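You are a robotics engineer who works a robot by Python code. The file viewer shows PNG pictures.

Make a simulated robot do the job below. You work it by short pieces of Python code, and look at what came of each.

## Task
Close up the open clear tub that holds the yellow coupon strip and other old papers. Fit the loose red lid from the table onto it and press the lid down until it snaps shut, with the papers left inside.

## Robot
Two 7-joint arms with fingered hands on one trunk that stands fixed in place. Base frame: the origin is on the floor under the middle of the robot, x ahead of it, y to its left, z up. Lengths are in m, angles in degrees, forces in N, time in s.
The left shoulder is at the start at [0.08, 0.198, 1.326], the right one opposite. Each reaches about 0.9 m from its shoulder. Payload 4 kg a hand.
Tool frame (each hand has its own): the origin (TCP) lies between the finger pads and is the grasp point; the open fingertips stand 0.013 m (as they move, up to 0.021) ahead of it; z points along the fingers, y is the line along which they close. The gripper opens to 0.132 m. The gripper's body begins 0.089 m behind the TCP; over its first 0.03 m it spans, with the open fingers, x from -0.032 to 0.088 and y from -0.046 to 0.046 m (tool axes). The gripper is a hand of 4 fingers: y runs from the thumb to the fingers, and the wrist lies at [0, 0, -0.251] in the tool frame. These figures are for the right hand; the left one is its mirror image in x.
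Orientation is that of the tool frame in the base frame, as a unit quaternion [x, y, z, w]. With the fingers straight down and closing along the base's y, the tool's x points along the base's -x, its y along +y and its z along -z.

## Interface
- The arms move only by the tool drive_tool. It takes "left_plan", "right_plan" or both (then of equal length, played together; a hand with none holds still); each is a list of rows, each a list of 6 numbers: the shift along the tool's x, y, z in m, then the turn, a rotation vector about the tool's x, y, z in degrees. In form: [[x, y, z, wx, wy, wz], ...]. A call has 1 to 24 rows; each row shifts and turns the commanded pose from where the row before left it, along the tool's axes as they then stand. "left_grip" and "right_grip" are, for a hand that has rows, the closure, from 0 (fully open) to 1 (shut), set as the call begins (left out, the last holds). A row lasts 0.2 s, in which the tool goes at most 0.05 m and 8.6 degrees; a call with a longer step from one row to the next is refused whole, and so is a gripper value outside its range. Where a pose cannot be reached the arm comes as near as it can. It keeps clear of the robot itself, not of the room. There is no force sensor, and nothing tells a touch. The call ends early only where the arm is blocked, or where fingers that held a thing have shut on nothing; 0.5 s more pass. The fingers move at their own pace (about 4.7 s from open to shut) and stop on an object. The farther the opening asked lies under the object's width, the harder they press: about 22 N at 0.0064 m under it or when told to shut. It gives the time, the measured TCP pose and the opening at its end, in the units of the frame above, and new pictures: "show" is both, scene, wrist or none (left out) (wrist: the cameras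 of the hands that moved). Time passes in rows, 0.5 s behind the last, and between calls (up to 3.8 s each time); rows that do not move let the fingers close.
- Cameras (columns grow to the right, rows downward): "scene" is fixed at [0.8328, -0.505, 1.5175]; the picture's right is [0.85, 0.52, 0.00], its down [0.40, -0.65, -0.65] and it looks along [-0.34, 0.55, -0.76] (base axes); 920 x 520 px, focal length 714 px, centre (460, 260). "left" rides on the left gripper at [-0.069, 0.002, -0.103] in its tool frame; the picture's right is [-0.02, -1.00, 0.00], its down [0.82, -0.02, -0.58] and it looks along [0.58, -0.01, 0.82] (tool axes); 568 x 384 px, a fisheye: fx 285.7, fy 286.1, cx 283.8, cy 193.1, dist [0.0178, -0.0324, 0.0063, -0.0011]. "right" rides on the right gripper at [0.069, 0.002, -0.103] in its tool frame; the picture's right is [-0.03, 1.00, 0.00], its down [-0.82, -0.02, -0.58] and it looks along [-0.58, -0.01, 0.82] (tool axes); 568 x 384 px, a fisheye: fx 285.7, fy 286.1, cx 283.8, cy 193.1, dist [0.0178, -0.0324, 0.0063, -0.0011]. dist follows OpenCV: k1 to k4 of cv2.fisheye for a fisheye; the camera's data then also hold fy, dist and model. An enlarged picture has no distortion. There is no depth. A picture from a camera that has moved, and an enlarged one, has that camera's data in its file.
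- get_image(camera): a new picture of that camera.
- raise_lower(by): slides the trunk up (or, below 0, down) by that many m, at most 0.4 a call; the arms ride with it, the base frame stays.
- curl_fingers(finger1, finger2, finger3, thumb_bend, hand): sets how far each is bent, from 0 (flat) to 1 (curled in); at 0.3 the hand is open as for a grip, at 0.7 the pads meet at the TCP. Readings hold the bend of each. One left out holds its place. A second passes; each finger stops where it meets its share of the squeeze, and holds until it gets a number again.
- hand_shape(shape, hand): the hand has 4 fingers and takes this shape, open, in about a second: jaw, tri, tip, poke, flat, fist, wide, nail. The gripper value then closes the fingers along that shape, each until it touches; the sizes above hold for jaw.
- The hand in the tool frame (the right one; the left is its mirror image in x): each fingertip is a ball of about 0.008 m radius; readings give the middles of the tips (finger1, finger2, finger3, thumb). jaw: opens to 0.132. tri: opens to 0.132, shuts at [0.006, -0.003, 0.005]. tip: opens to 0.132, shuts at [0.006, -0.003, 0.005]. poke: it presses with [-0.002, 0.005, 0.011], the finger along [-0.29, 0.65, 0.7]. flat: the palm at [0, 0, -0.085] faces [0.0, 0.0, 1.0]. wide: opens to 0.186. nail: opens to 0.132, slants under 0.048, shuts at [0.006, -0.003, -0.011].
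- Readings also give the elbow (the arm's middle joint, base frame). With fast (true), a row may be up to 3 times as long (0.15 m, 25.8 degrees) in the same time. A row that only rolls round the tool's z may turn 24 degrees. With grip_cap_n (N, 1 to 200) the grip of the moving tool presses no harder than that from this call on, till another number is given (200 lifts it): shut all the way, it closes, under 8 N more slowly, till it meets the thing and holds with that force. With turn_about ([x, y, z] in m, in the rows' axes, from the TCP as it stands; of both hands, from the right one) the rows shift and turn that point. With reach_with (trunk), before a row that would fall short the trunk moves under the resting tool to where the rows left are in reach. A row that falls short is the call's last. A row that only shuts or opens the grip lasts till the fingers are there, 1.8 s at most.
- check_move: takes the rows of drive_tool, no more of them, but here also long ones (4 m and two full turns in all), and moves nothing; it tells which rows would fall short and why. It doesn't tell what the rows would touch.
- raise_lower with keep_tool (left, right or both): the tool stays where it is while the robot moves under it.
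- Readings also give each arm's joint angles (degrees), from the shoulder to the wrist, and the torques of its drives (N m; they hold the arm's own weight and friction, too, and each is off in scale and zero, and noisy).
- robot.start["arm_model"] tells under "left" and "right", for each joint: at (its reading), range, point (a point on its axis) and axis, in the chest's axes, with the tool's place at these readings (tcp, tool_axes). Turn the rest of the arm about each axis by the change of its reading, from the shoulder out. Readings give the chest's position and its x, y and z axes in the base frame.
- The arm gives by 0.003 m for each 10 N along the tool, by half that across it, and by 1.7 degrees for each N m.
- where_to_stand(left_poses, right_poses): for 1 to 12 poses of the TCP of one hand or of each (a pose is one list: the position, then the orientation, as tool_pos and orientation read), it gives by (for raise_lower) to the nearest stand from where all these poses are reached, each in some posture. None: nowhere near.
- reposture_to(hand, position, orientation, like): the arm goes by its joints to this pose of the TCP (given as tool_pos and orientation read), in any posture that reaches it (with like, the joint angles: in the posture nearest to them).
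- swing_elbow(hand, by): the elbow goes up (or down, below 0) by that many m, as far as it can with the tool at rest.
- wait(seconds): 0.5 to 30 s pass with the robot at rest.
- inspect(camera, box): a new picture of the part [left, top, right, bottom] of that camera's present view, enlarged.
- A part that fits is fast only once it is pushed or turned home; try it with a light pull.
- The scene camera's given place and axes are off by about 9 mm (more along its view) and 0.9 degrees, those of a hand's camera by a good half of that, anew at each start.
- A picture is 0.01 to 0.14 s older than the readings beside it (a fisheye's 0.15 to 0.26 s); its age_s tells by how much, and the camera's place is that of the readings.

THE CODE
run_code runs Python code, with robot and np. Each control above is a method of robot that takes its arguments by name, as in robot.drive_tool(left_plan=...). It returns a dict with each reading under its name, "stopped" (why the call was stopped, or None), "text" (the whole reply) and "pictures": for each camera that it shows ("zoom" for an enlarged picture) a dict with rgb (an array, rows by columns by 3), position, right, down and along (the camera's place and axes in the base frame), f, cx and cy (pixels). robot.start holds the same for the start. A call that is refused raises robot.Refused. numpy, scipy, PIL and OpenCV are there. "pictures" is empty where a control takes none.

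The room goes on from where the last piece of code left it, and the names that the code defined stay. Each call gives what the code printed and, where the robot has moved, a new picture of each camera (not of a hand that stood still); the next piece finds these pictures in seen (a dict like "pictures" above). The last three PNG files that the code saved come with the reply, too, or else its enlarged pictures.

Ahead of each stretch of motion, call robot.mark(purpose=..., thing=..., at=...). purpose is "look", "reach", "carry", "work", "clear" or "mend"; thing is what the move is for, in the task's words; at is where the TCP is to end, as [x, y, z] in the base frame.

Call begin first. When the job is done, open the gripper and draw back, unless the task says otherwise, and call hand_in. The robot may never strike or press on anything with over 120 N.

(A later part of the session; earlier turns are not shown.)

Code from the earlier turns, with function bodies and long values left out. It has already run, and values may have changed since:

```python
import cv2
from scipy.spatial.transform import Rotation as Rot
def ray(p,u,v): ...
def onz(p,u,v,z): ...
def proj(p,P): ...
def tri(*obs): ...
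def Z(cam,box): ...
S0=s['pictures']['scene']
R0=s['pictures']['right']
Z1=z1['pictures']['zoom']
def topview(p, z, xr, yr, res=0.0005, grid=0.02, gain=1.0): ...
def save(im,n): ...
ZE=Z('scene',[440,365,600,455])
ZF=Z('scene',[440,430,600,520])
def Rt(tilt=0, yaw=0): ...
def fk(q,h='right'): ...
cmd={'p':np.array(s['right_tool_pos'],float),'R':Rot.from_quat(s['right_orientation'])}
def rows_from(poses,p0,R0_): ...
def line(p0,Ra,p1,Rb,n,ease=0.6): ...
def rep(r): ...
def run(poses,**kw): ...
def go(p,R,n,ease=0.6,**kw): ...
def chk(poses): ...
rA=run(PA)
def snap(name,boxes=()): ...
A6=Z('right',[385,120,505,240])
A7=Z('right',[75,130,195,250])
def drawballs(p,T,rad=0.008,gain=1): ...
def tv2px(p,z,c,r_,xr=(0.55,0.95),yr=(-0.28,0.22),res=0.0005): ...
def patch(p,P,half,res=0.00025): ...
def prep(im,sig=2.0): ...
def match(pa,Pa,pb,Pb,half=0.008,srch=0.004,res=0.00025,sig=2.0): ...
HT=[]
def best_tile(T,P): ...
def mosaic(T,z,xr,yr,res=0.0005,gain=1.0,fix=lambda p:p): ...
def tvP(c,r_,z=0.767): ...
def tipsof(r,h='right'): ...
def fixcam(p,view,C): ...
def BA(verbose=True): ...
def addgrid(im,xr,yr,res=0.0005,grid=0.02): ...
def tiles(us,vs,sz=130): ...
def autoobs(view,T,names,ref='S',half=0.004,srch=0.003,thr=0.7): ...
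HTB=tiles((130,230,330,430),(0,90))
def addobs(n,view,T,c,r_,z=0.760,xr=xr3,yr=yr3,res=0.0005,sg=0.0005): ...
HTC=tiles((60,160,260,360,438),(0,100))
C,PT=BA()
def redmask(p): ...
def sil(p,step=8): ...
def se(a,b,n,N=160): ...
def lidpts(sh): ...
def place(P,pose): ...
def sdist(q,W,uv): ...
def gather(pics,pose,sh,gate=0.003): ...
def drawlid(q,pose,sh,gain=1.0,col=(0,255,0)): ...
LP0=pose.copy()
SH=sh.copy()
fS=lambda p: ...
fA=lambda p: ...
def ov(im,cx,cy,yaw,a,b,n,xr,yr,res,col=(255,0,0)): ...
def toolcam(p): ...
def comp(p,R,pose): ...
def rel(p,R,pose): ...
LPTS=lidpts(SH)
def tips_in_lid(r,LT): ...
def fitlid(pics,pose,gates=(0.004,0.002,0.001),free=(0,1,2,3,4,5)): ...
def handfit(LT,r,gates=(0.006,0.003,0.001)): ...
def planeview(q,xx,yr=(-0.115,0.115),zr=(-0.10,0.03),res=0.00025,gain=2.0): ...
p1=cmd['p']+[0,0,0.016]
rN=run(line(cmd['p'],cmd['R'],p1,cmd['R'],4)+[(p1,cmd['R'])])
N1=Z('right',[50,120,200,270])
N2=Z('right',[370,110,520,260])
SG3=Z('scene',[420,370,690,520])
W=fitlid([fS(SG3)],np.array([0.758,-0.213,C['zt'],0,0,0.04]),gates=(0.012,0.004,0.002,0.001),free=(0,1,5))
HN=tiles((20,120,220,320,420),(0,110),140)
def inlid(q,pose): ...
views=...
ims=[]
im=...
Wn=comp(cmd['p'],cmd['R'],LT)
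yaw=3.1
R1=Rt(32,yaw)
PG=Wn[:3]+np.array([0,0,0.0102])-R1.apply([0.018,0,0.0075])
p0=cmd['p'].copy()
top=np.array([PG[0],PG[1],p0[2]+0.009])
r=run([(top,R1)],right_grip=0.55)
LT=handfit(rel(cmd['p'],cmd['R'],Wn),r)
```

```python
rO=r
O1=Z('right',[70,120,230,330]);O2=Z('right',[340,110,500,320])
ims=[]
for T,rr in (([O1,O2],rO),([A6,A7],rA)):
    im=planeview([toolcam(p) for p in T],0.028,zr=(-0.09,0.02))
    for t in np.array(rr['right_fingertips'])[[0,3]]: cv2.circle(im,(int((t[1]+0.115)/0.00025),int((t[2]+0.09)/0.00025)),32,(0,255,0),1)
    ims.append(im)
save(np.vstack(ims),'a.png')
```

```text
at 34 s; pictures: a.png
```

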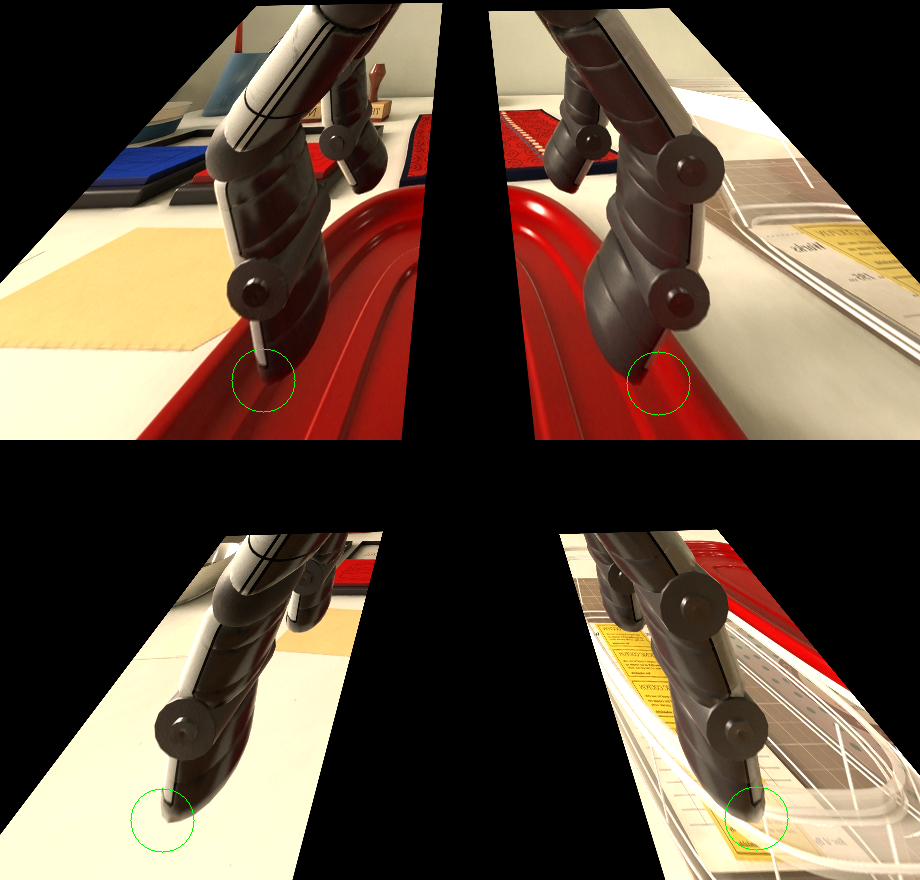

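```python
Wn=comp(cmd['p'],cmd['R'],LT);R1=Rt(32,3.3)
PG=Wn[:3]+np.array([0,0,0.0105])-R1.apply([0.018,0,0.007]);print(PG-cmd['p'])
r=run(line(cmd['p'],cmd['R'],PG,R1,3)+[(PG,R1)])
LT=handfit(rel(cmd['p'],cmd['R'],Wn),r)
rP=run([(PG,R1)],right_grip=0.30)
LT=handfit(LT,rP)
P1=Z('right',[70,120,230,330]);P2=Z('right',[340,110,500,320])
im=planeview([toolcam(P1),toolcam(P2)],0.028,zr=(-0.09,0.02));save(im,'a.png')
```

```text
[-0.0019 -0.0047 -0.0169]
t 35.2 stopped None pos [0.7723, -0.2112, 0.7879] err [ 0.0008 -0.0002  0.0033] rot err [ 0.1472 -0.296  -0.0407]
 w 0.0836 wide [0.44, 0.45, 0.45, 0.45] q [2.2, 34.7, 20.3, 51.4, 157.2, 88.3, 58.7] tq [-0.39, 14.26, 10.57, 4.22, -0.33, 0.01, -0.3] chest [0.0014, 0.0006, 1.1556] elbow [0.3349, -0.2062, 0.9482]
 tips tool [[0.0181, 0.0509, 0.0044], [-0.0179, 0.0498, 0.005], [-0.0179, -0.0503, 0.0046], [0.0183, -0.0492, 0.0052]]
 tips base [[0.7565, -0.1611, 0.7746], [0.7872, -0.1605, 0.7934], [0.7927, -0.2604, 0.7935], [0.7624, -0.261, 0.7736]]
fit n 416 med 0.067
LT [ 0.0257  0.0005  0.019   0.0016 -2.5798 -0.0037] world [ 0.7598 -0.2112  0.7549] [-0.1387  0.186   3.1892]
[[-0.0014  0.0504  0.0165]
 [ 0.0294  0.0493  0.0352]
 [ 0.0293 -0.0508  0.0353]
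 [-0.001  -0.0497  0.0155]]
t 36.7 stopped None pos [0.7717, -0.2115, 0.7913] err [ 0.0002 -0.0005  0.0067] rot err [ 0.191  -0.1846  0.2121]
 w 0.1269 wide [0.36, 0.3, 0.3, 0.33] q [2.2, 34.9, 20.5, 51.3, 157.2, 88.8, 58.3] tq [-0.2, 12.83, 7.88, 2.35, -0.58, -0.07, -0.25] chest [0.0013, 0.0001, 1.1545] elbow [0.3343, -0.2046, 0.9513]
 tips tool [[0.0183, 0.0624, 0.0109], [-0.018, 0.0724, 0.0061], [-0.0178, -0.0739, 0.0056], [0.0181, -0.0603, 0.008]]
 tips base [[0.7582, -0.1498, 0.7725], [0.7857, -0.1381, 0.796], [0.7942, -0.2842, 0.7958], [0.7644, -0.2723, 0.7747]]
fit n 451 med 0.088
LT [ 0.0256  0.0023  0.0214 -0.0032 -2.5774 -0.0017] world [ 0.761  -0.2093  0.7529] [-0.1188  0.3221  3.4122]
[[ 0.0007  0.0601  0.0129]
 [ 0.0288  0.07    0.0364]
 [ 0.0281 -0.0763  0.0364]
 [-0.0009 -0.0626  0.0152]]
at 37 s; pictures: scene, right, c.png, a.png
```

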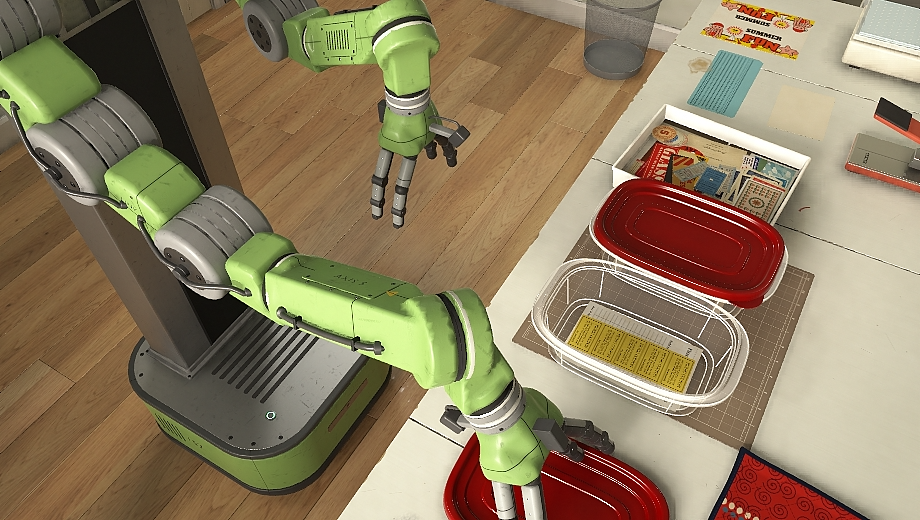

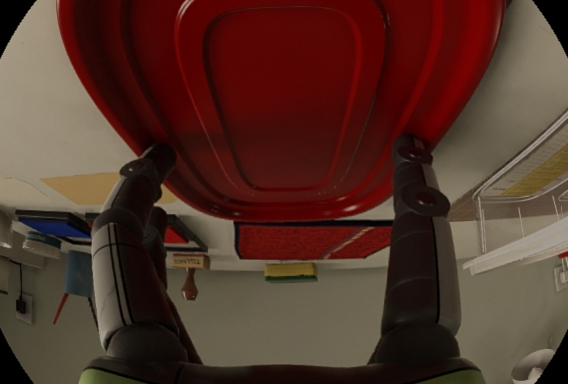

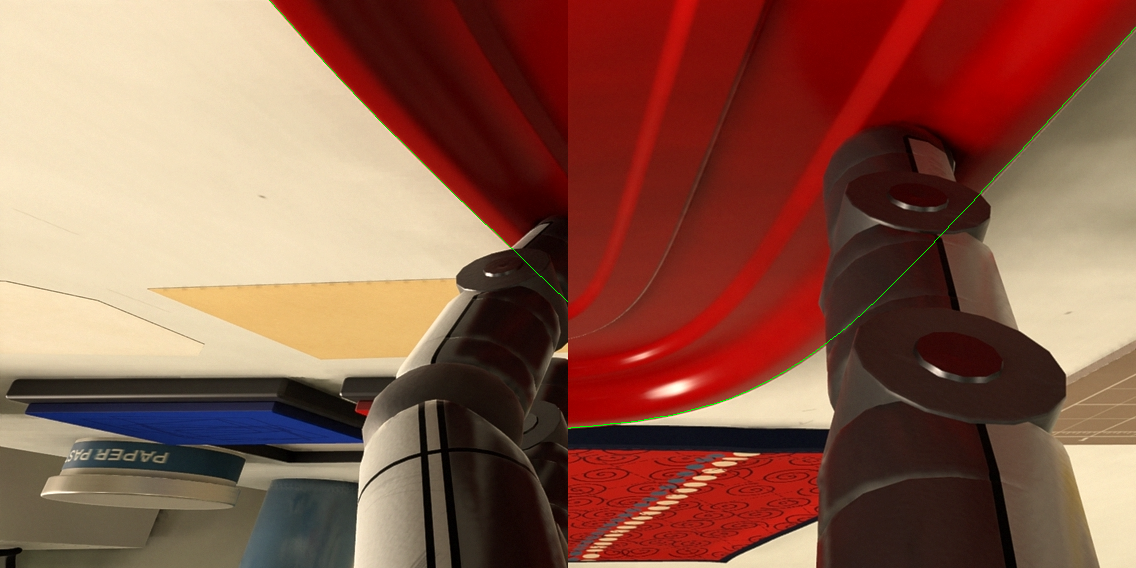

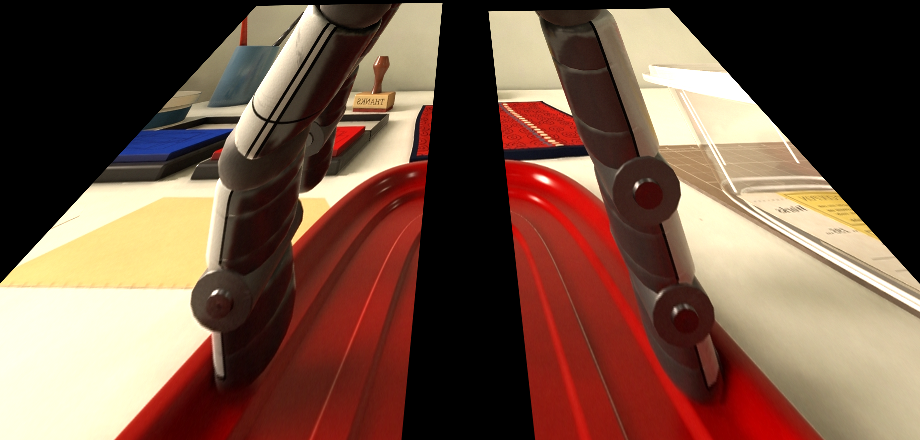

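```python
LTp=LT.copy();p1=cmd['p']+[0,0,0.026]
rQ=run(line(cmd['p'],cmd['R'],p1,cmd['R'],6)+[(p1,cmd['R'])])
Q1=Z('right',[70,120,230,330]);Q2=Z('right',[340,110,500,320])
im=planeview([toolcam(Q1),toolcam(Q2)],0.028,zr=(-0.09,0.02));save(im,'a.png')
if rQ['right_fingertips'][0][1]-rQ['right_fingertips'][3][1]<0.135: LT=handfit(LT,rQ)
else: LT=handfit(rel(cmd['p'],cmd['R'],Wn),rQ)
```

```text
t 38.6 stopped None pos [0.7721, -0.2095, 0.8105] err [ 0.0006  0.0015 -0.0001] rot err [-0.2535 -0.0555  0.0835]
 w 0.1306 wide [0.3, 0.3, 0.3, 0.31] q [1.9, 35.1, 22.4, 51.9, 155.1, 92.4, 57.3] tq [-0.22, 20.2, 13.85, 6.28, 0.07, -0.47, -0.17] chest [0.0023, 0.0011, 1.1552] elbow [0.3362, -0.2075, 0.9571]
 tips tool [[0.0189, 0.0741, 0.0045], [-0.018, 0.0724, 0.0061], [-0.0178, -0.0739, 0.0056], [0.018, -0.0723, 0.0047]]
 tips base [[0.7541, -0.1364, 0.7963], [0.7863, -0.1361, 0.8146], [0.7945, -0.2822, 0.8155], [0.7636, -0.2825, 0.7973]]
fit n 403 med 0.081
LT [ 0.0358  0.022   0.0378 -0.0292 -2.5802  0.0117] world [ 0.7599 -0.1897  0.7596] [0.13   0.1607 4.6353]
[[-0.0022  0.0523  0.037 ]
 [ 0.0298  0.0499  0.0553]
 [ 0.026  -0.0964  0.056 ]
 [-0.0047 -0.0941  0.0377]]
at 39 s; pictures: scene, right, a.png, c.png
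```

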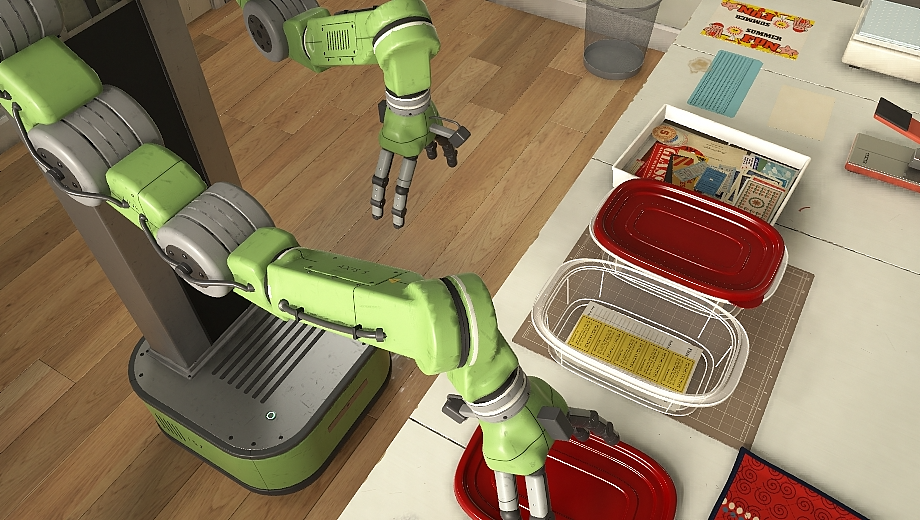

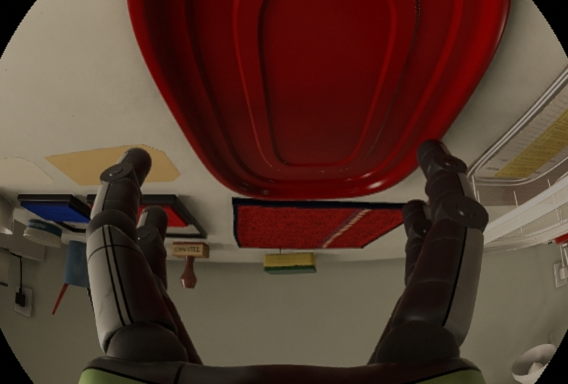

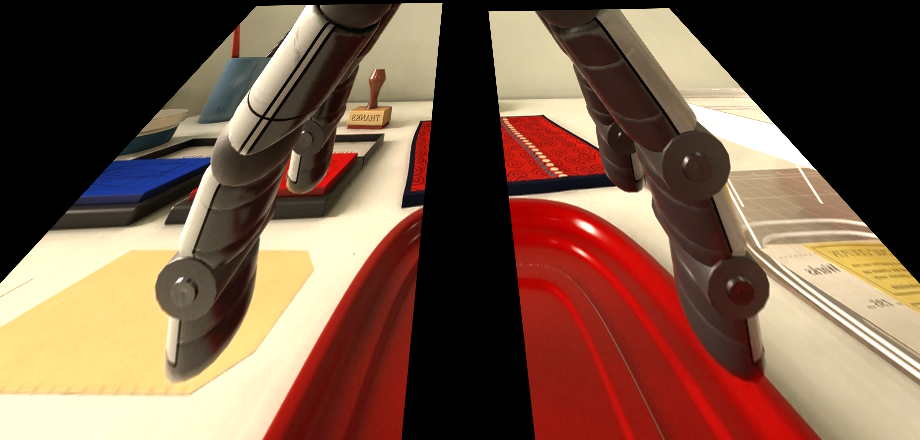

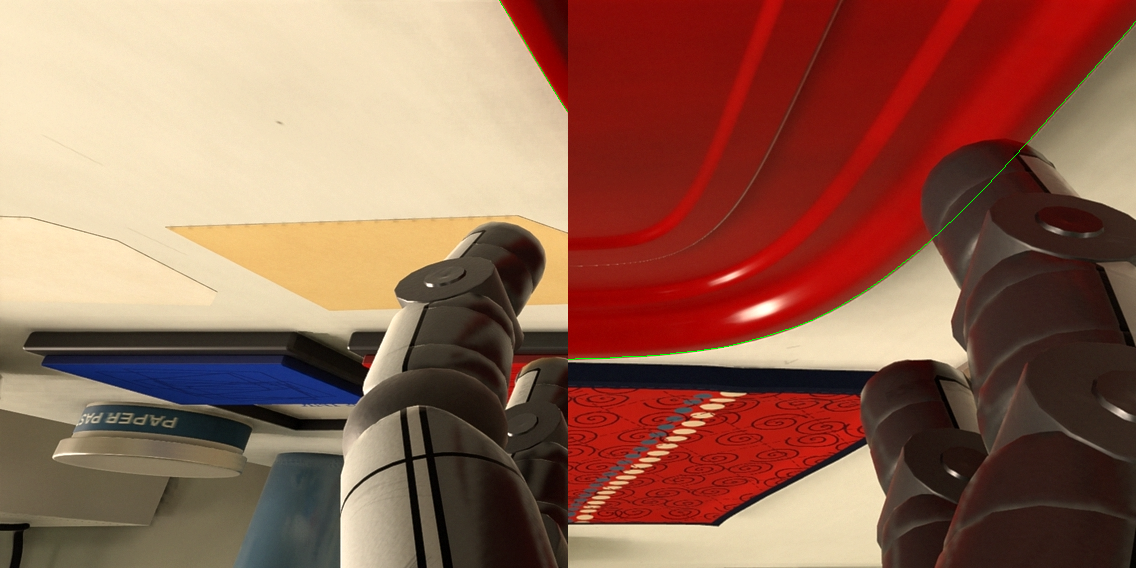

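```python
SG4=Z('scene',[430,370,700,520])
LP3=fitlid([fS(SG4)],np.array([0.76,-0.19,C['zt'],0,0,0.08]),gates=(0.006,0.002,0.001),free=(0,1,5));print(LP3[:3],np.degrees(LP3[3:]))
CM={'right':cmd,'left':{'p':np.array([0.3708,0.1182,0.7835]),'R':Rot.from_quat([0,1,0,-0.001])}}
print(rQ['left_tool_pos'],rP['left_tool_pos'])
def Rs(h,tilt=6,roll=9,yaw=0):
    return Rot.from_euler('z',yaw,degrees=True)*Rot.from_euler('x',roll if h=='right' else -roll,degrees=True)*Rot.from_euler('y',-tilt,degrees=True)*Rot.from_euler('z',90,degrees=True)*Rot.from_quat([0,1,0,0])
TP={'right':np.array([-0.018,-0.074,0.005]),'left':np.array([0.018,-0.074,0.005])}
def tcp(h,tip,R): return np.array(tip,float)-R.apply(TP[h])
def rep2(r):
    print('t',r['time_s'],'stopped',r['stopped'],'chest',r['chest position'])
    for h in('right','left'):
        R=Rot.from_quat(r[h+'_orientation']);p=np.array(r[h+'_tool_pos'])
        print(' ',h,p,'err',((p-CM[h]['p'])*1000).round(1),'rot',np.degrees((R*CM[h]['R'].inv()).as_rotvec()).round(2),'tip3',p+R.apply(r[h+'_fingertips'][2]),r[h+'_fingertips'][2],r[h+'_bend'])
        print('     q',r[h+'_joint angles'],'tq',r[h+'_joint torques'])
def run2(right=None,left=None,**kw):
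    a={}
    for h,P in(('right',right),('left',left)):
        if P is not None: a[h+'_plan']=rows_from(P,CM[h]['p'],CM[h]['R'])
    r=robot.drive_tool(**a,**kw)
    for h,P in(('right',right),('left',left)):
        if P is not None: CM[h]['p'],CM[h]['R']=P[-1]
    rep2(r);return r
def chk2(right=None,left=None):
    a={h+'_plan':rows_from(P,CM[h]['p'],CM[h]['R']) for h,P in(('right',right),('left',left)) if P is not None}
    print(robot.check_move(**a)['text'])
Rr,Rl=Rs('right'),Rs('left')
tipR=place(np.array([-0.078,-0.041,0.035]),LP3);print(tipR)
R_=[(tcp('right',tipR,Rr),Rr)];L_=[(np.array([0.50,-0.085,0.80]),Rl)]
for c in([0.705,-0.222,0.767],[0.705,-0.222,0.865],[0.758,0.013,0.865],[0.758,0.013,0.835]):
    R_.append((tcp('right',np.array(c)+[0,-0.078,0],Rr),Rr));L_.append((tcp('left',np.array(c)+[0,0.078,0],Rl),Rl))
chk2(R_,L_)
```

```text
fit n 84 med 0.127
[ 0.7616 -0.188   0.7592] [0.     0.     5.1623]
[0.37, 0.118, 0.7842] [0.3688, 0.1189, 0.785]
[ 0.6876 -0.2358  0.7942]
every row is in reach
left fingertips at the last pose, as now bent (base frame): [[0.609, 0.124, 0.816], [0.609, 0.088, 0.821], [0.757, 0.091, 0.837], [0.757, 0.126, 0.831]]
right fingertips at the last pose, as now bent (base frame): [[0.612, -0.098, 0.813], [0.613, -0.062, 0.818], [0.759, -0.064, 0.833], [0.758, -0.1, 0.829]]
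at 39 s; pictures: scene, 425_zoom.png
```

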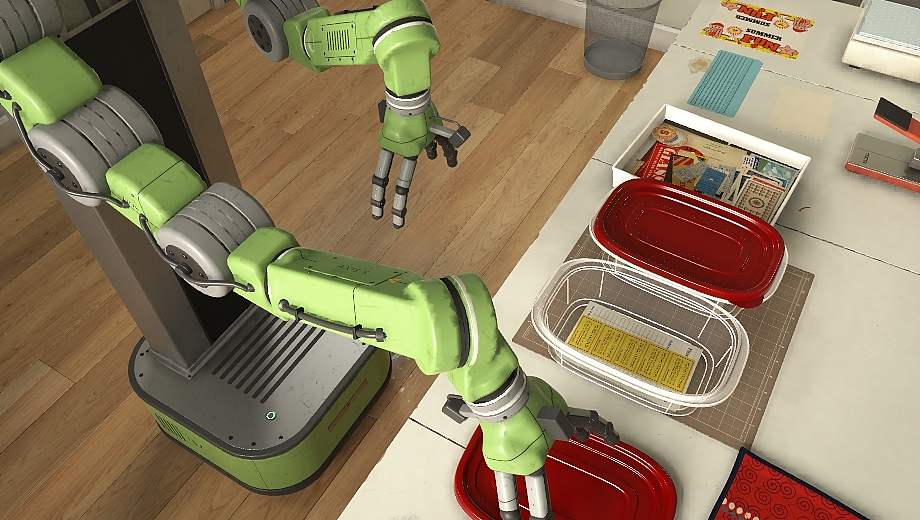

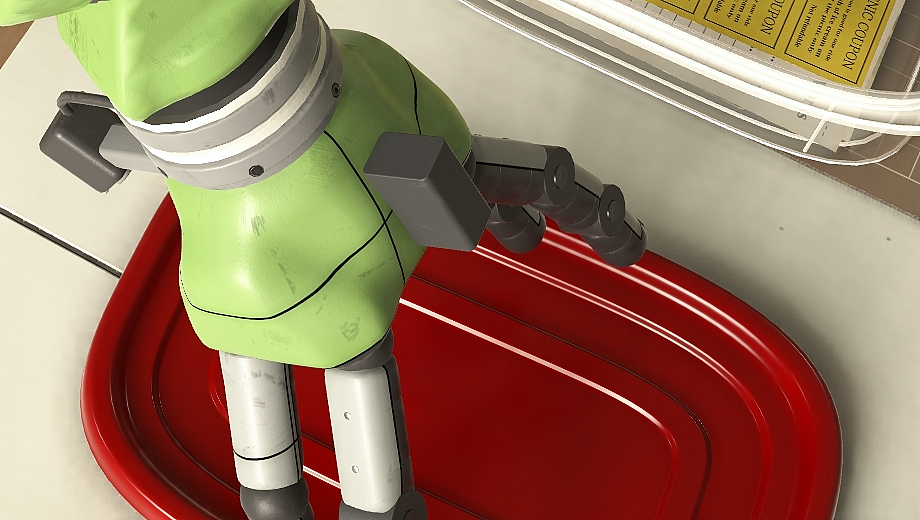

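```python
PR=line(cmd['p'],cmd['R'],*R_[0],17,0.5);PL=line(CM['left']['p'],CM['left']['R'],*L_[0],17,0.5)
jaw=np.array([[0.018,0.074,0.005],[-0.018,0.074,0.005],[-0.018,-0.074,0.005],[0.018,-0.074,0.005]]);wide=jaw*[1,0.102/0.074,0]+[0,0,-0.013]
print(np.array([[(p+R.apply(jaw))[:,2].min(),(p+R.apply(wide))[:,2].min(),(p+R.apply(wide))[:,1].max(),(pl+Rl_.apply(jaw))[:,0].max(),(pl+Rl_.apply(jaw))[2:,2].min()] for (p,R),(pl,Rl_) in zip(PR,PL)]).T)
robot.mark(purpose='mend',thing='loose red lid',at=[float(v) for v in PR[-1][0].round(4)])
r=run2(PR,PL,right_grip=0.0)
r=robot.curl_fingers(finger3=0.3,hand='right')
r=robot.hand_shape(shape='wide',hand='left')
rR=robot.curl_fingers(finger3=0.3,hand='left');rep2(rR);print(rR['right_fingertips'],rR['left_fingertips'])
```

```text
[[ 0.7953  0.7933  0.7911  0.7887  0.7863  0.784   0.7818  0.7797  0.778
   0.7766  0.7754  0.7745  0.774   0.7736  0.7734  0.7733  0.7733]
 [ 0.8103  0.808   0.8054  0.8027  0.7999  0.7973  0.7949  0.7927  0.7909
   0.7895  0.7885  0.7879  0.7876  0.7875  0.7876  0.7878  0.7881]
 [-0.1099 -0.1118 -0.1145 -0.1184 -0.1235 -0.1298 -0.1375 -0.1465 -0.1564
  -0.1672 -0.1785 -0.1899 -0.2011 -0.2116 -0.2211 -0.2293 -0.2358]
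 [ 0.3972  0.4078  0.4201  0.4338  0.4484  0.4635  0.4786  0.4934  0.5075
   0.5206  0.5324  0.5429  0.552   0.5595  0.5657  0.5705  0.5741]
 [ 0.7795  0.7808  0.7824  0.784   0.7858  0.7876  0.7894  0.7911  0.7928
   0.7942  0.7955  0.7967  0.7977  0.7984  0.7991  0.7996  0.7999]]
t 43.2 stopped None chest [0.0029, -0.0009, 1.1587]
  right [ 0.614  -0.2543  0.7876] err [ 0.6 -1.1 -1.1] rot [-0.06 -0.16 -0.19] tip3 [ 0.7123 -0.2404  0.8118] [-0.0178, -0.1, -0.011] [0.02, 0.03, 0.04, 0.0]
     q [10.6, 18.5, 43.2, 51.3, 137.8, 138.4, -59.1] tq [-0.69, 16.76, 13.15, 6.29, 0.14, 0.02, -0.07]
  left [ 0.499  -0.0825  0.7994] err [-1.   2.5 -0.6] rot [ 0.16  0.04 -0.3 ] tip3 [ 0.5733 -0.1004  0.8047] [0.0181, -0.0743, 0.0052] [0.3, 0.3, 0.3, 0.3]
     q [-31.8, 5.7, 50.1, 64.1, 129.1, 142.0, -21.6] tq [-0.56, 13.2, 11.56, 5.44, 0.16, -0.1, 0.07]
t 46.0 stopped None chest [0.0029, -0.0009, 1.1587]
  right [ 0.6141 -0.2543  0.7875] err [ 0.7 -1.1 -1.2] rot [-0.06 -0.16 -0.19] tip3 [ 0.6893 -0.2379  0.7932] [-0.0173, -0.075, 0.005] [0.02, 0.03, 0.3, 0.0]
     q [10.6, 18.5, 43.2, 51.3, 137.8, 138.4, -59.1] tq [-0.84, 16.46, 13.17, 6.01, 0.13, 0.06, -0.14]
  left [ 0.499  -0.0823  0.7991] err [-1.   2.7 -0.9] rot [ 0.16  0.04 -0.3 ] tip3 [ 0.5734 -0.1007  0.8056] [0.0188, -0.0745, 0.0041] [0.03, 0.03, 0.29, 0.0]
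     q [-31.8, 5.7, 50.1, 64.0, 129.1, 142.0, -21.6] tq [-1.04, 13.65, 11.39, 5.75, 0.21, -0.17, 0.09]
[[0.0179, 0.1013, -0.0124], [-0.0177, 0.1014, -0.0124], [-0.0173, -0.075, 0.005], [0.0181, -0.1011, -0.0136]] [[-0.0184, 0.101, -0.0121], [0.0181, 0.1014, -0.012], [0.0188, -0.0745, 0.0041], [-0.0174, -0.1009, -0.0142]]
at 46 s; pictures: scene, right, left
```

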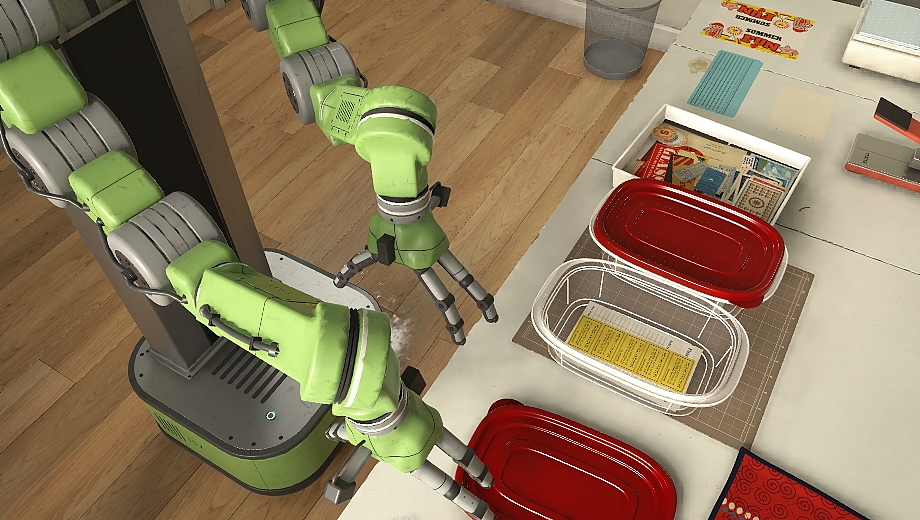

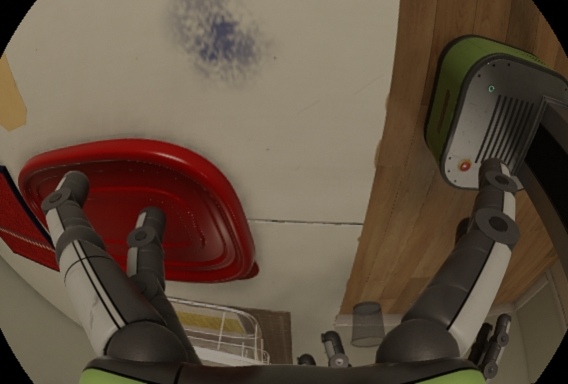

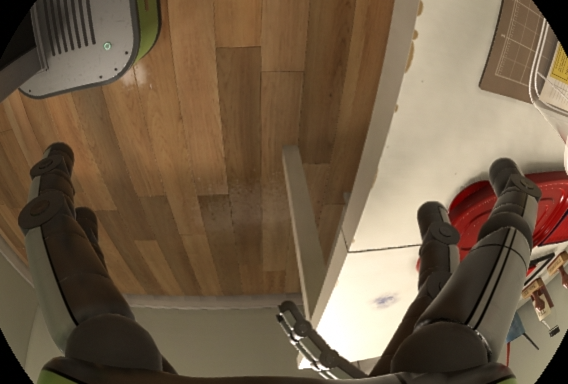

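```python
CM['right']['p']=CM['right']['p']+[0.0005,-0.0005,-0.0006];CM['left']['p']=CM['left']['p']+[-0.001,0.0015,0]
def path(h,tips,ns,R=None,ease=0.6):
    R=R or CM[h]['R'];out=[];p,Q=CM[h]['p'],CM[h]['R']
    for t,n in zip(tips,ns):
        q=tcp(h,t,R);out+=line(p,Q,q,R,n,ease);p,Q=q,R
    return out
PR=path('right',[[0.6876,-0.2358,0.7728],[0.620,-0.2715,0.7728],[0.622,-0.2705,0.788]],[3,7,2])
robot.mark(purpose='mend',thing='loose red lid',at=[float(v) for v in PR[-1][0].round(4)])
rS=run2(PR)
SG5=Z('scene',[370,370,640,520]);HS=tiles((0,110,220),(50,170),150)
W=fitlid([fS(SG5)],np.array([0.705,-0.224,C['zt'],0,0,0.03]),gates=(0.012,0.004,0.002,0.001),free=(0,1,5));print(W[:3],np.degrees(W[3:]));LP4=W.copy()
LT=fitlid([toolcam(p) for p in HS],rel(cmd['p'],cmd['R'],W),(0.005,0.002,0.001));Wn=comp(cmd['p'],cmd['R'],LT);print(Wn[:3],np.degrees(Wn[3:]))
save(drawlid(fS(SG5),W,SH),'a.png')
```

```text
t 48.9 stopped None chest [0.0026, -0.0009, 1.1587]
  right [ 0.5471 -0.286   0.7822] err [-0.8  1.8 -0.3] rot [ 0.1  -0.16 -0.19] tip3 [ 0.6222 -0.2696  0.788 ] [-0.0173, -0.075, 0.005] [0.02, 0.03, 0.3, 0.0]
     q [16.2, 1.9, 55.2, 59.0, 132.2, 146.7, -70.1] tq [-0.65, 13.37, 12.83, 5.79, 0.09, 0.01, -0.13]
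  left [ 0.499  -0.0824  0.7992] err [ 0.   1.1 -0.8] rot [ 0.16  0.04 -0.3 ] tip3 [ 0.5725 -0.1008  0.8047] [0.0186, -0.0735, 0.005] [0.03, 0.03, 0.3, 0.0]
     q [-31.8, 5.8, 50.1, 64.0, 129.1, 142.0, -21.6] tq [-1.0, 13.38, 11.4, 6.08, 0.19, -0.15, 0.09]
fit n 109 med 0.098
[ 0.7079 -0.2196  0.7592] [0.     0.     3.0955]
fit n 276 med 0.124
[ 0.7068 -0.2217  0.7592] [-0.7559  0.6736  3.2772]
at 49 s; pictures: scene, right, a.png
```

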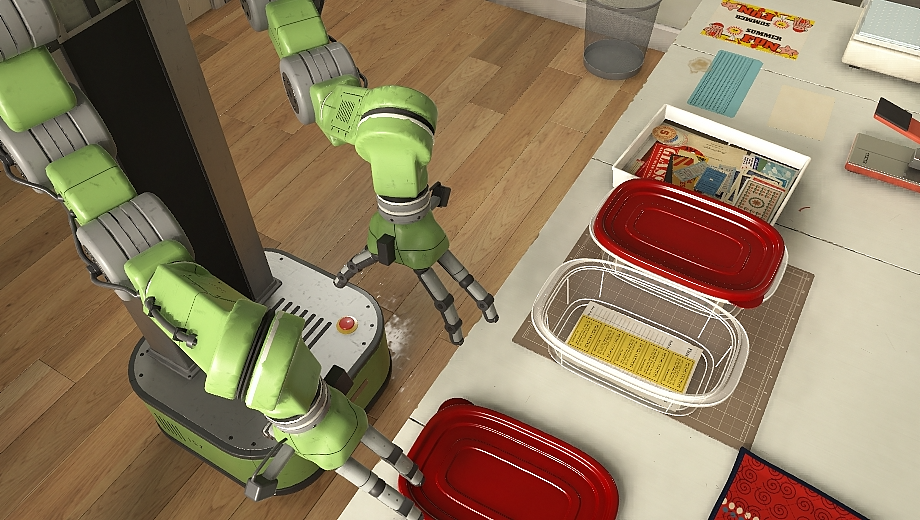

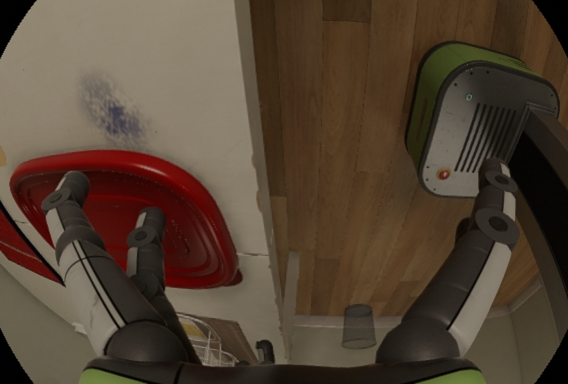

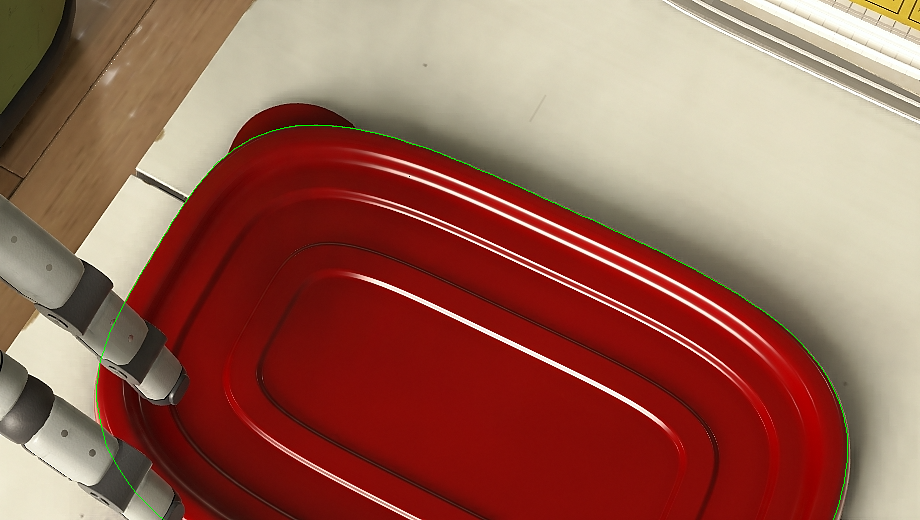

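```python
LP4=np.array([0.7075,-0.2205,C['zt'],0,0,np.radians(3.15)])
Rr,Rl=Rs('right',6,7,2),Rs('left',6,7,2)
tR=place(np.array([-0.0005,-0.092,0.020]),LP4);tL=place(np.array([-0.0005,0.091,0.020]),LP4);print(tR,tL)
PR=path('right',[tR],[9],Rr);PL=path('left',[tL],[9],Rl)
y0=CM['left']['p'][1];y1=PL[-1][0][1];z0=cmd['p'][2];z1=PR[-1][0][2]
for i in range(9):
    t=min(1,(i+1)/4.5);PL[i][0][1]=y0+(y1-y0)*(1-(1-t)**2)
    PR[i][0][2]=z0+(z1-z0)*((i+1)/9)**3
chk2(PR,PL)
robot.mark(purpose='reach',thing='loose red lid',at=[float(v) for v in PR[-1][0].round(4)])
rT=run2(PR+PR[-1:],PL+PL[-1:])
def tipw(r,h): return np.array(r[h+'_tool_pos'])+Rot.from_quat(r[h+'_orientation']).apply(r[h+'_fingertips'])
def tipc(r,h): return CM[h]['p']+CM[h]['R'].apply(r[h+'_fingertips'])
HS=tiles((0,110,220),(110,230),150)
LT=fitlid([toolcam(p) for p in HS],rel(cmd['p'],cmd['R'],LP4),(0.005,0.002,0.001));Wn=comp(cmd['p'],cmd['R'],LT);print(Wn[:3],np.degrees(Wn[3:]));print(tips_in_lid(rT,LT))
u,v=proj(fS(S0),tL)[0];T1=Z('scene',[int(u-80),int(v-55),int(u+80),int(v+35)])
save(drawballs(fS(T1),tipc(rT,'left')[2:]),'a.png')
u,v=proj(toolcam(R0),cmd['R'].inv().apply(tL-cmd['p']))[0];print(u,v);T2=Z('right',[int(u-50),int(v-50),int(u+50),min(384,int(v+50))])
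save(drawballs(inlid(toolcam(T2),LT),Rot.from_rotvec(LP4[3:]).inv().apply(tipc(rT,'left')[2:]-LP4[:3]),gain=1.8),'b.png')
```

```text
[ 0.7121 -0.3124  0.7792] [ 0.702  -0.1297  0.7792]
every row is in reach
left fingertips at the last pose, as now bent (base frame): [[0.525, -0.102, 0.775], [0.526, -0.138, 0.779], [0.702, -0.131, 0.781], [0.725, -0.092, 0.798]]
right fingertips at the last pose, as now bent (base frame): [[0.537, -0.353, 0.774], [0.536, -0.317, 0.778], [0.712, -0.311, 0.78], [0.738, -0.349, 0.797]]
t 51.1 stopped None chest [0.004, -0.0015, 1.1551]
  right [ 0.6366 -0.3319  0.7729] err [-2.   0.6 -1.4] rot [-0.19 -0.04 -0.18] tip3 [ 0.7111 -0.3127  0.7778] [-0.0173, -0.075, 0.005] [0.02, 0.03, 0.3, 0.0]
     q [17.1, 28.5, 39.0, 38.0, 143.3, 127.2, -61.8] tq [-1.02, 18.03, 14.15, 6.4, 0.04, 0.07, -0.07]
  left [ 0.6283 -0.1147  0.7763] err [1. 0. 2.] rot [-0.02  0.37  0.21] tip3 [ 0.7026 -0.13    0.7808] [0.0186, -0.0735, 0.005] [0.03, 0.03, 0.3, 0.0]
     q [-28.6, 44.6, 19.1, 39.0, 144.7, 115.4, -6.8] tq [-0.97, 19.99, 12.07, 6.44, 0.08, -0.11, 0.12]
fit n 274 med 0.077
[ 0.7093 -0.22    0.7598] [-0.0948 -0.4299  2.2737]
[[-0.1771 -0.1271  0.0151]
 [-0.177  -0.0917  0.0195]
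 [ 0.0002 -0.0931  0.0192]
 [ 0.0242 -0.131   0.0357]]
224.0274249926694 337.8818794242767
at 51 s; pictures: scene, right, left, a.png, b.png
```

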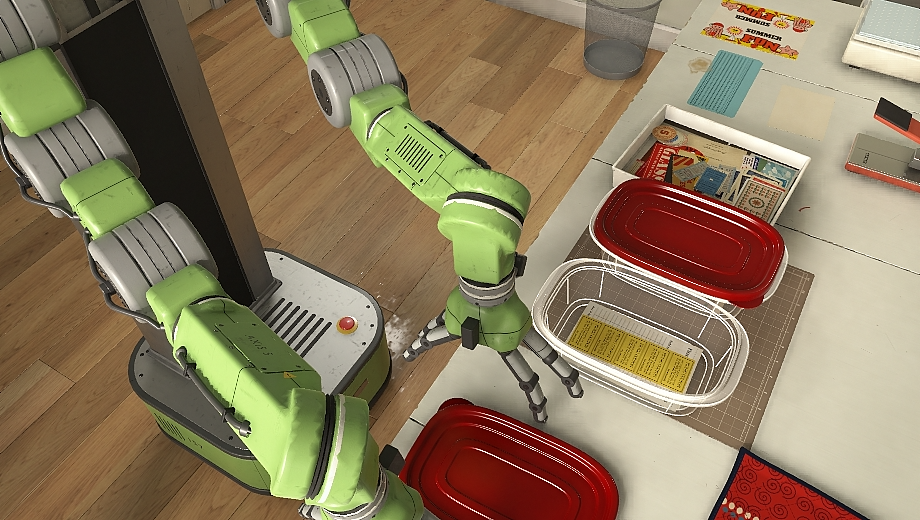

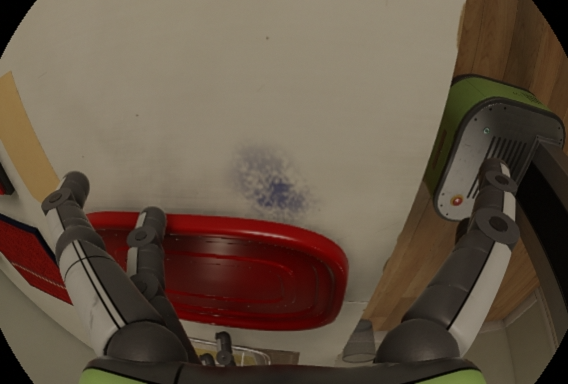

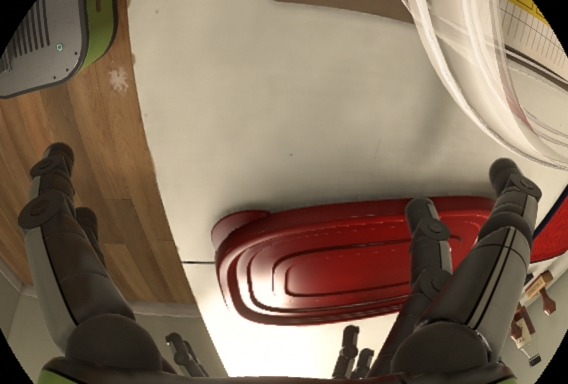

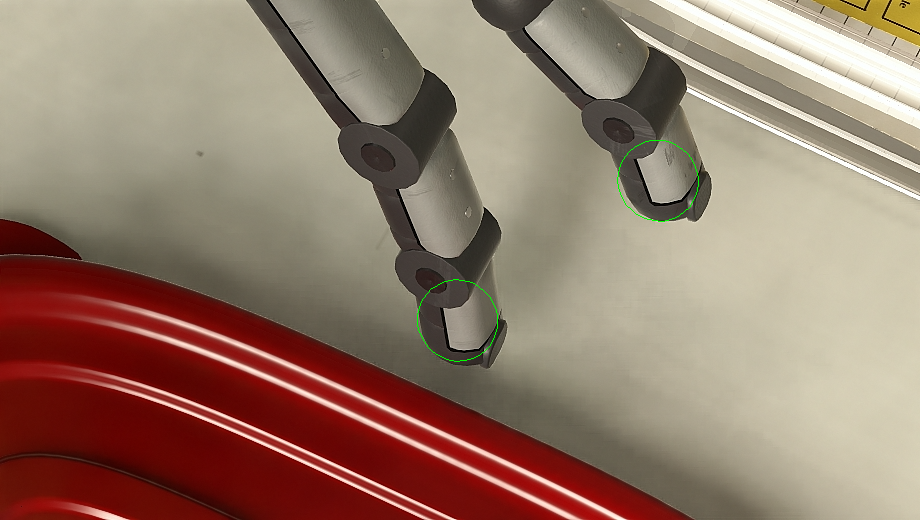

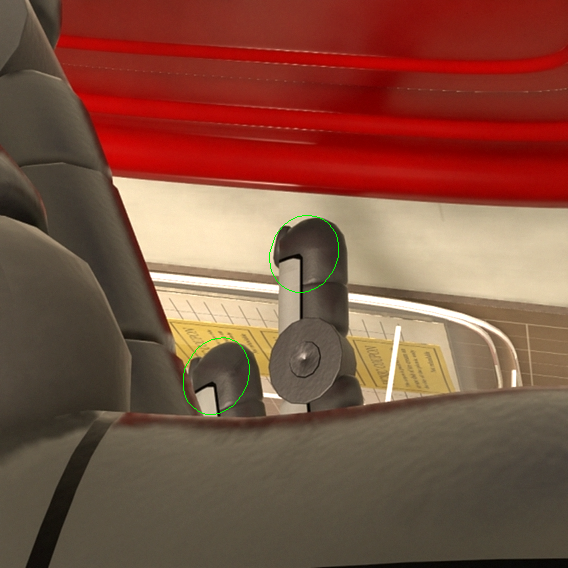

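```python
Ry=Rot.from_rotvec(LP4[3:])
def steps(h,D): return [(CM[h]['p']+Ry.apply(np.array(d)/1000),CM[h]['R']) for d in D]
PR=steps('right',[(0,1,-5),(-0.5,4.5,-10),(-0.5,6.5,-12.2),(-0.5,10.5,-12.2),(-0.5,14,-12.0),(-0.5,14,-12.0)])
PL=steps('left',[(0,-0.5,-5),(0,-2,-11),(0,-4,-13.2),(0,-8,-13.2),(0,-11.5,-13.0),(0,-11.5,-13.0)])
rU=run2(PR,PL)
def both(r,LT,box=None,gates=(0.006,0.003,0.001)):
    H=tiles((0,110,220),(110,230),150)
    LT=fitlid([toolcam(p) for p in H],LT,gates);W=comp(cmd['p'],cmd['R'],LT);print('hand ',W[:3],np.degrees(W[3:]),'right tip in lid',tips_in_lid(r,LT)[2])
    uv=proj(fS(S0),place(LPTS,W));b=[int(uv[:,0].min()-15),int(uv[:,1].min()-15),int(uv[:,0].max()+15),min(520,int(uv[:,1].max()+15))]
    S=Z('scene',b);Ws=fitlid([fS(S)],W,(0.005,0.002,0.001));print('scene',Ws[:3],np.degrees(Ws[3:]),'left tip in lid',Rot.from_rotvec(Ws[3:]).inv().apply(tipw(r,'left')[2]-Ws[:3]))
    save(drawlid(fS(S),Ws,SH),'a.png');T2=Z('right',[174,284,274,384]);T3=Z('right',[100,180,200,280])
    save(np.hstack([drawballs(inlid(toolcam(T2),LT),[np.array([0,0.086,0.008])],gain=1.8),drawlid(toolcam(T3),LT,SH,1.8)]),'b.png')
    return LT,Ws
LT,Ws=both(rU,rel(np.array(rU['right_tool_pos']),Rot.from_quat(rU['right_orientation']),LP4))
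```

```text
t 52.8 stopped None chest [0.0036, -0.0014, 1.1551]
  right [ 0.6372 -0.3238  0.7635] err [-0.1 -5.3  1.2] rot [-0.51 -0.03 -1.82] tip3 [ 0.7103 -0.3064  0.7675] [-0.0175, -0.073, 0.0056] [0.02, 0.03, 0.31, 0.0]
     q [16.2, 27.4, 38.1, 39.5, 143.8, 125.6, -58.4] tq [-8.71, 15.8, 12.56, 5.55, 3.18, 1.98, -0.95]
  left [ 0.6294 -0.124   0.7641] err [1.5 2.2 2.8] rot [ 0.21 -0.01  1.95] tip3 [ 0.7041 -0.137   0.769 ] [0.0186, -0.0735, 0.005] [0.03, 0.03, 0.3, 0.0]
     q [-29.5, 46.7, 15.8, 37.7, 146.2, 111.2, -2.1] tq [-8.63, 21.86, 13.5, 7.35, 2.88, -0.23, -0.78]
fit n 285 med 0.075
hand  [ 0.7055 -0.2136  0.7585] [ 0.0356 -0.375   2.6923] right tip in lid [ 0.0004 -0.0854  0.008 ]
fit n 70 med 0.15
scene [ 0.708  -0.2086  0.7511] [-7.7606  5.4352  1.8201] left tip in lid [-0.0038  0.0687  0.0271]
at 53 s; pictures: scene, right, left, a.png, b.png
```

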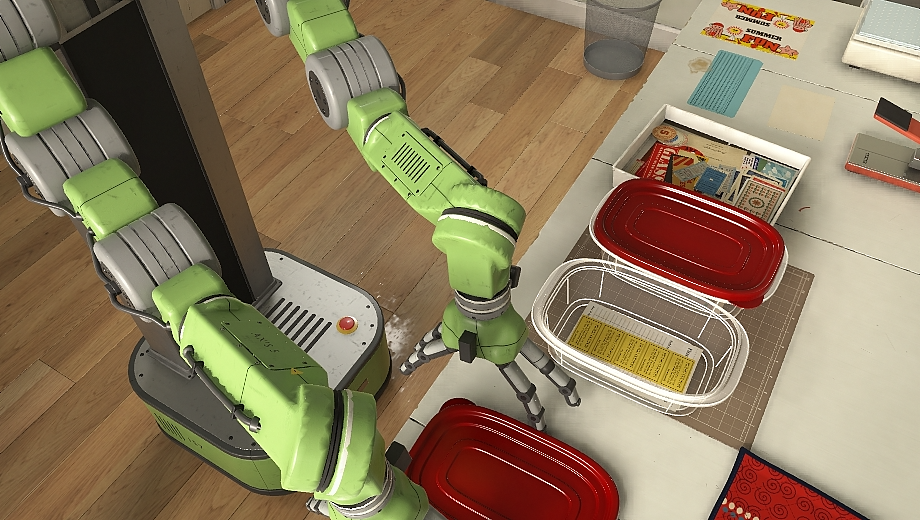

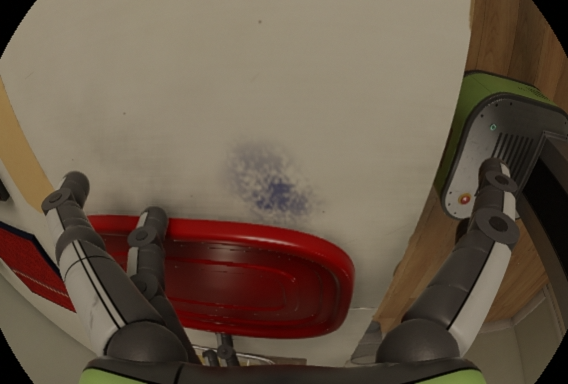

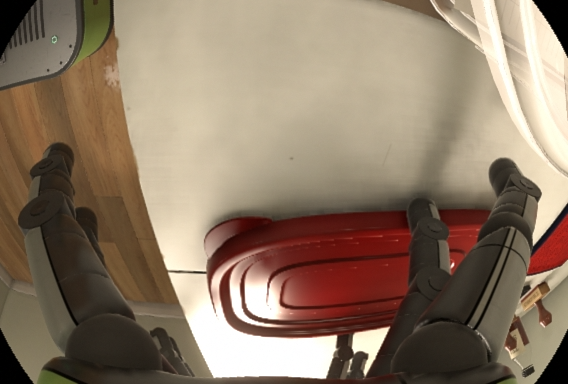

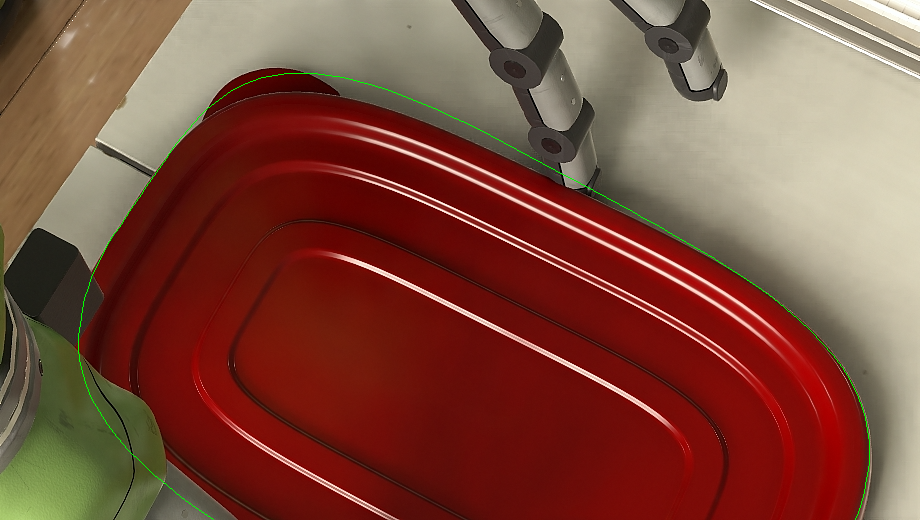

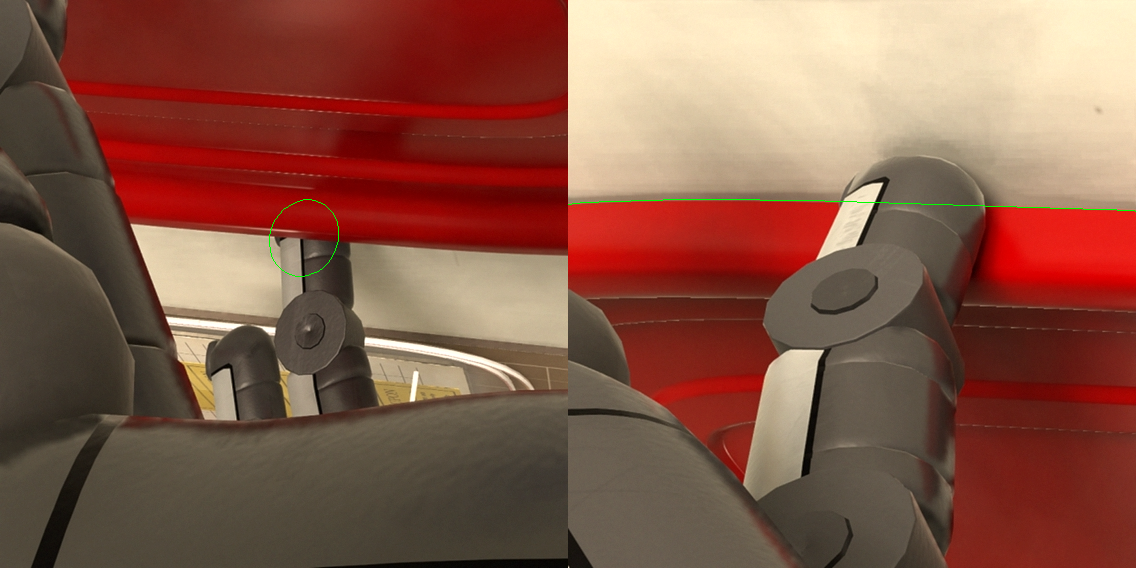

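```python
def meas(r,h='right'): return np.array(r[h+'_tool_pos']),Rot.from_quat(r[h+'_orientation'])
def both(r,LT,gates=(0.006,0.003,0.001)):
    H=tiles((0,110,220),(110,230),150)
    LT=fitlid([toolcam(p) for p in H],LT,gates);W=comp(*meas(r),LT);print('hand ',W[:3],np.degrees(W[3:]),'right tip in lid',tips_in_lid(r,LT)[2],'left tip',Rot.from_rotvec(W[3:]).inv().apply(tipw(r,'left')[2]-W[:3]))
    uv=proj(fS(S0),place(LPTS,W));b=[int(uv[:,0].min()-15),int(uv[:,1].min()-15),int(uv[:,0].max()+15),min(520,int(uv[:,1].max()+15))]
    S=Z('scene',b);Ws=fitlid([fS(S)],W,(0.006,0.002,0.001),free=(0,1,5));print('scene',Ws[:3],np.degrees(Ws[3:]))
    save(drawlid(fS(S),Ws,SH),'a.png');T2=Z('right',[174,284,274,384]);T3=Z('right',[100,180,200,280])
    save(np.hstack([drawballs(inlid(toolcam(T2),LT),[np.array([0,0.086,0.008])],gain=1.8),drawlid(toolcam(T3),LT,SH,1.8)]),'b.png')
    return LT,Ws
robot.mark(purpose='carry',thing='loose red lid',at=[0.685,-0.088,0.838])
zz=[2,7,14,21,25,25]
PR=steps('right',[(0,-min(1.7,0.8*(i+1)),z) for i,z in enumerate(zz)]);PL=steps('left',[(0,min(1.7,0.8*(i+1)),z) for i,z in enumerate(zz)])
rV=run2(PR,PL)
LT,Ws=both(rV,LT)
```

```text
t 54.5 stopped None chest [0.0038, -0.0015, 1.1551]
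  right [ 0.6381 -0.3227  0.7887] err [ 0.7 -2.5  1.4] rot [-0.21 -0.04 -1.48] tip3 [ 0.7142 -0.3046  0.796 ] [-0.0181, -0.0764, 0.0029] [0.02, 0.03, 0.28, 0.0]
     q [16.2, 27.8, 41.4, 38.6, 141.2, 130.2, -61.4] tq [-6.11, 16.94, 12.93, 5.54, 2.2, 1.39, -0.74]
  left [ 0.6283 -0.1217  0.7865] err [0.4 2.8 0.2] rot [0.32 0.2  1.46] tip3 [ 0.7025 -0.1351  0.79  ] [0.0182, -0.073, 0.006] [0.03, 0.03, 0.3, 0.0]
     q [-29.4, 45.8, 19.4, 38.5, 143.5, 116.5, -5.5] tq [-5.97, 22.88, 13.31, 7.15, 2.03, -0.29, -0.52]
fit n 281 med 0.085
hand  [ 0.7103 -0.2235  0.7871] [-2.4135  1.347   2.3605] right tip in lid [ 0.0004 -0.0815  0.0054] left tip [-0.0043  0.0885  0.0065]
fit n 110 med 0.147
scene [ 0.7088 -0.2207  0.7871] [-2.4135  1.347   3.7178]
at 55 s; pictures: scene, right, left, a.png, b.png
```

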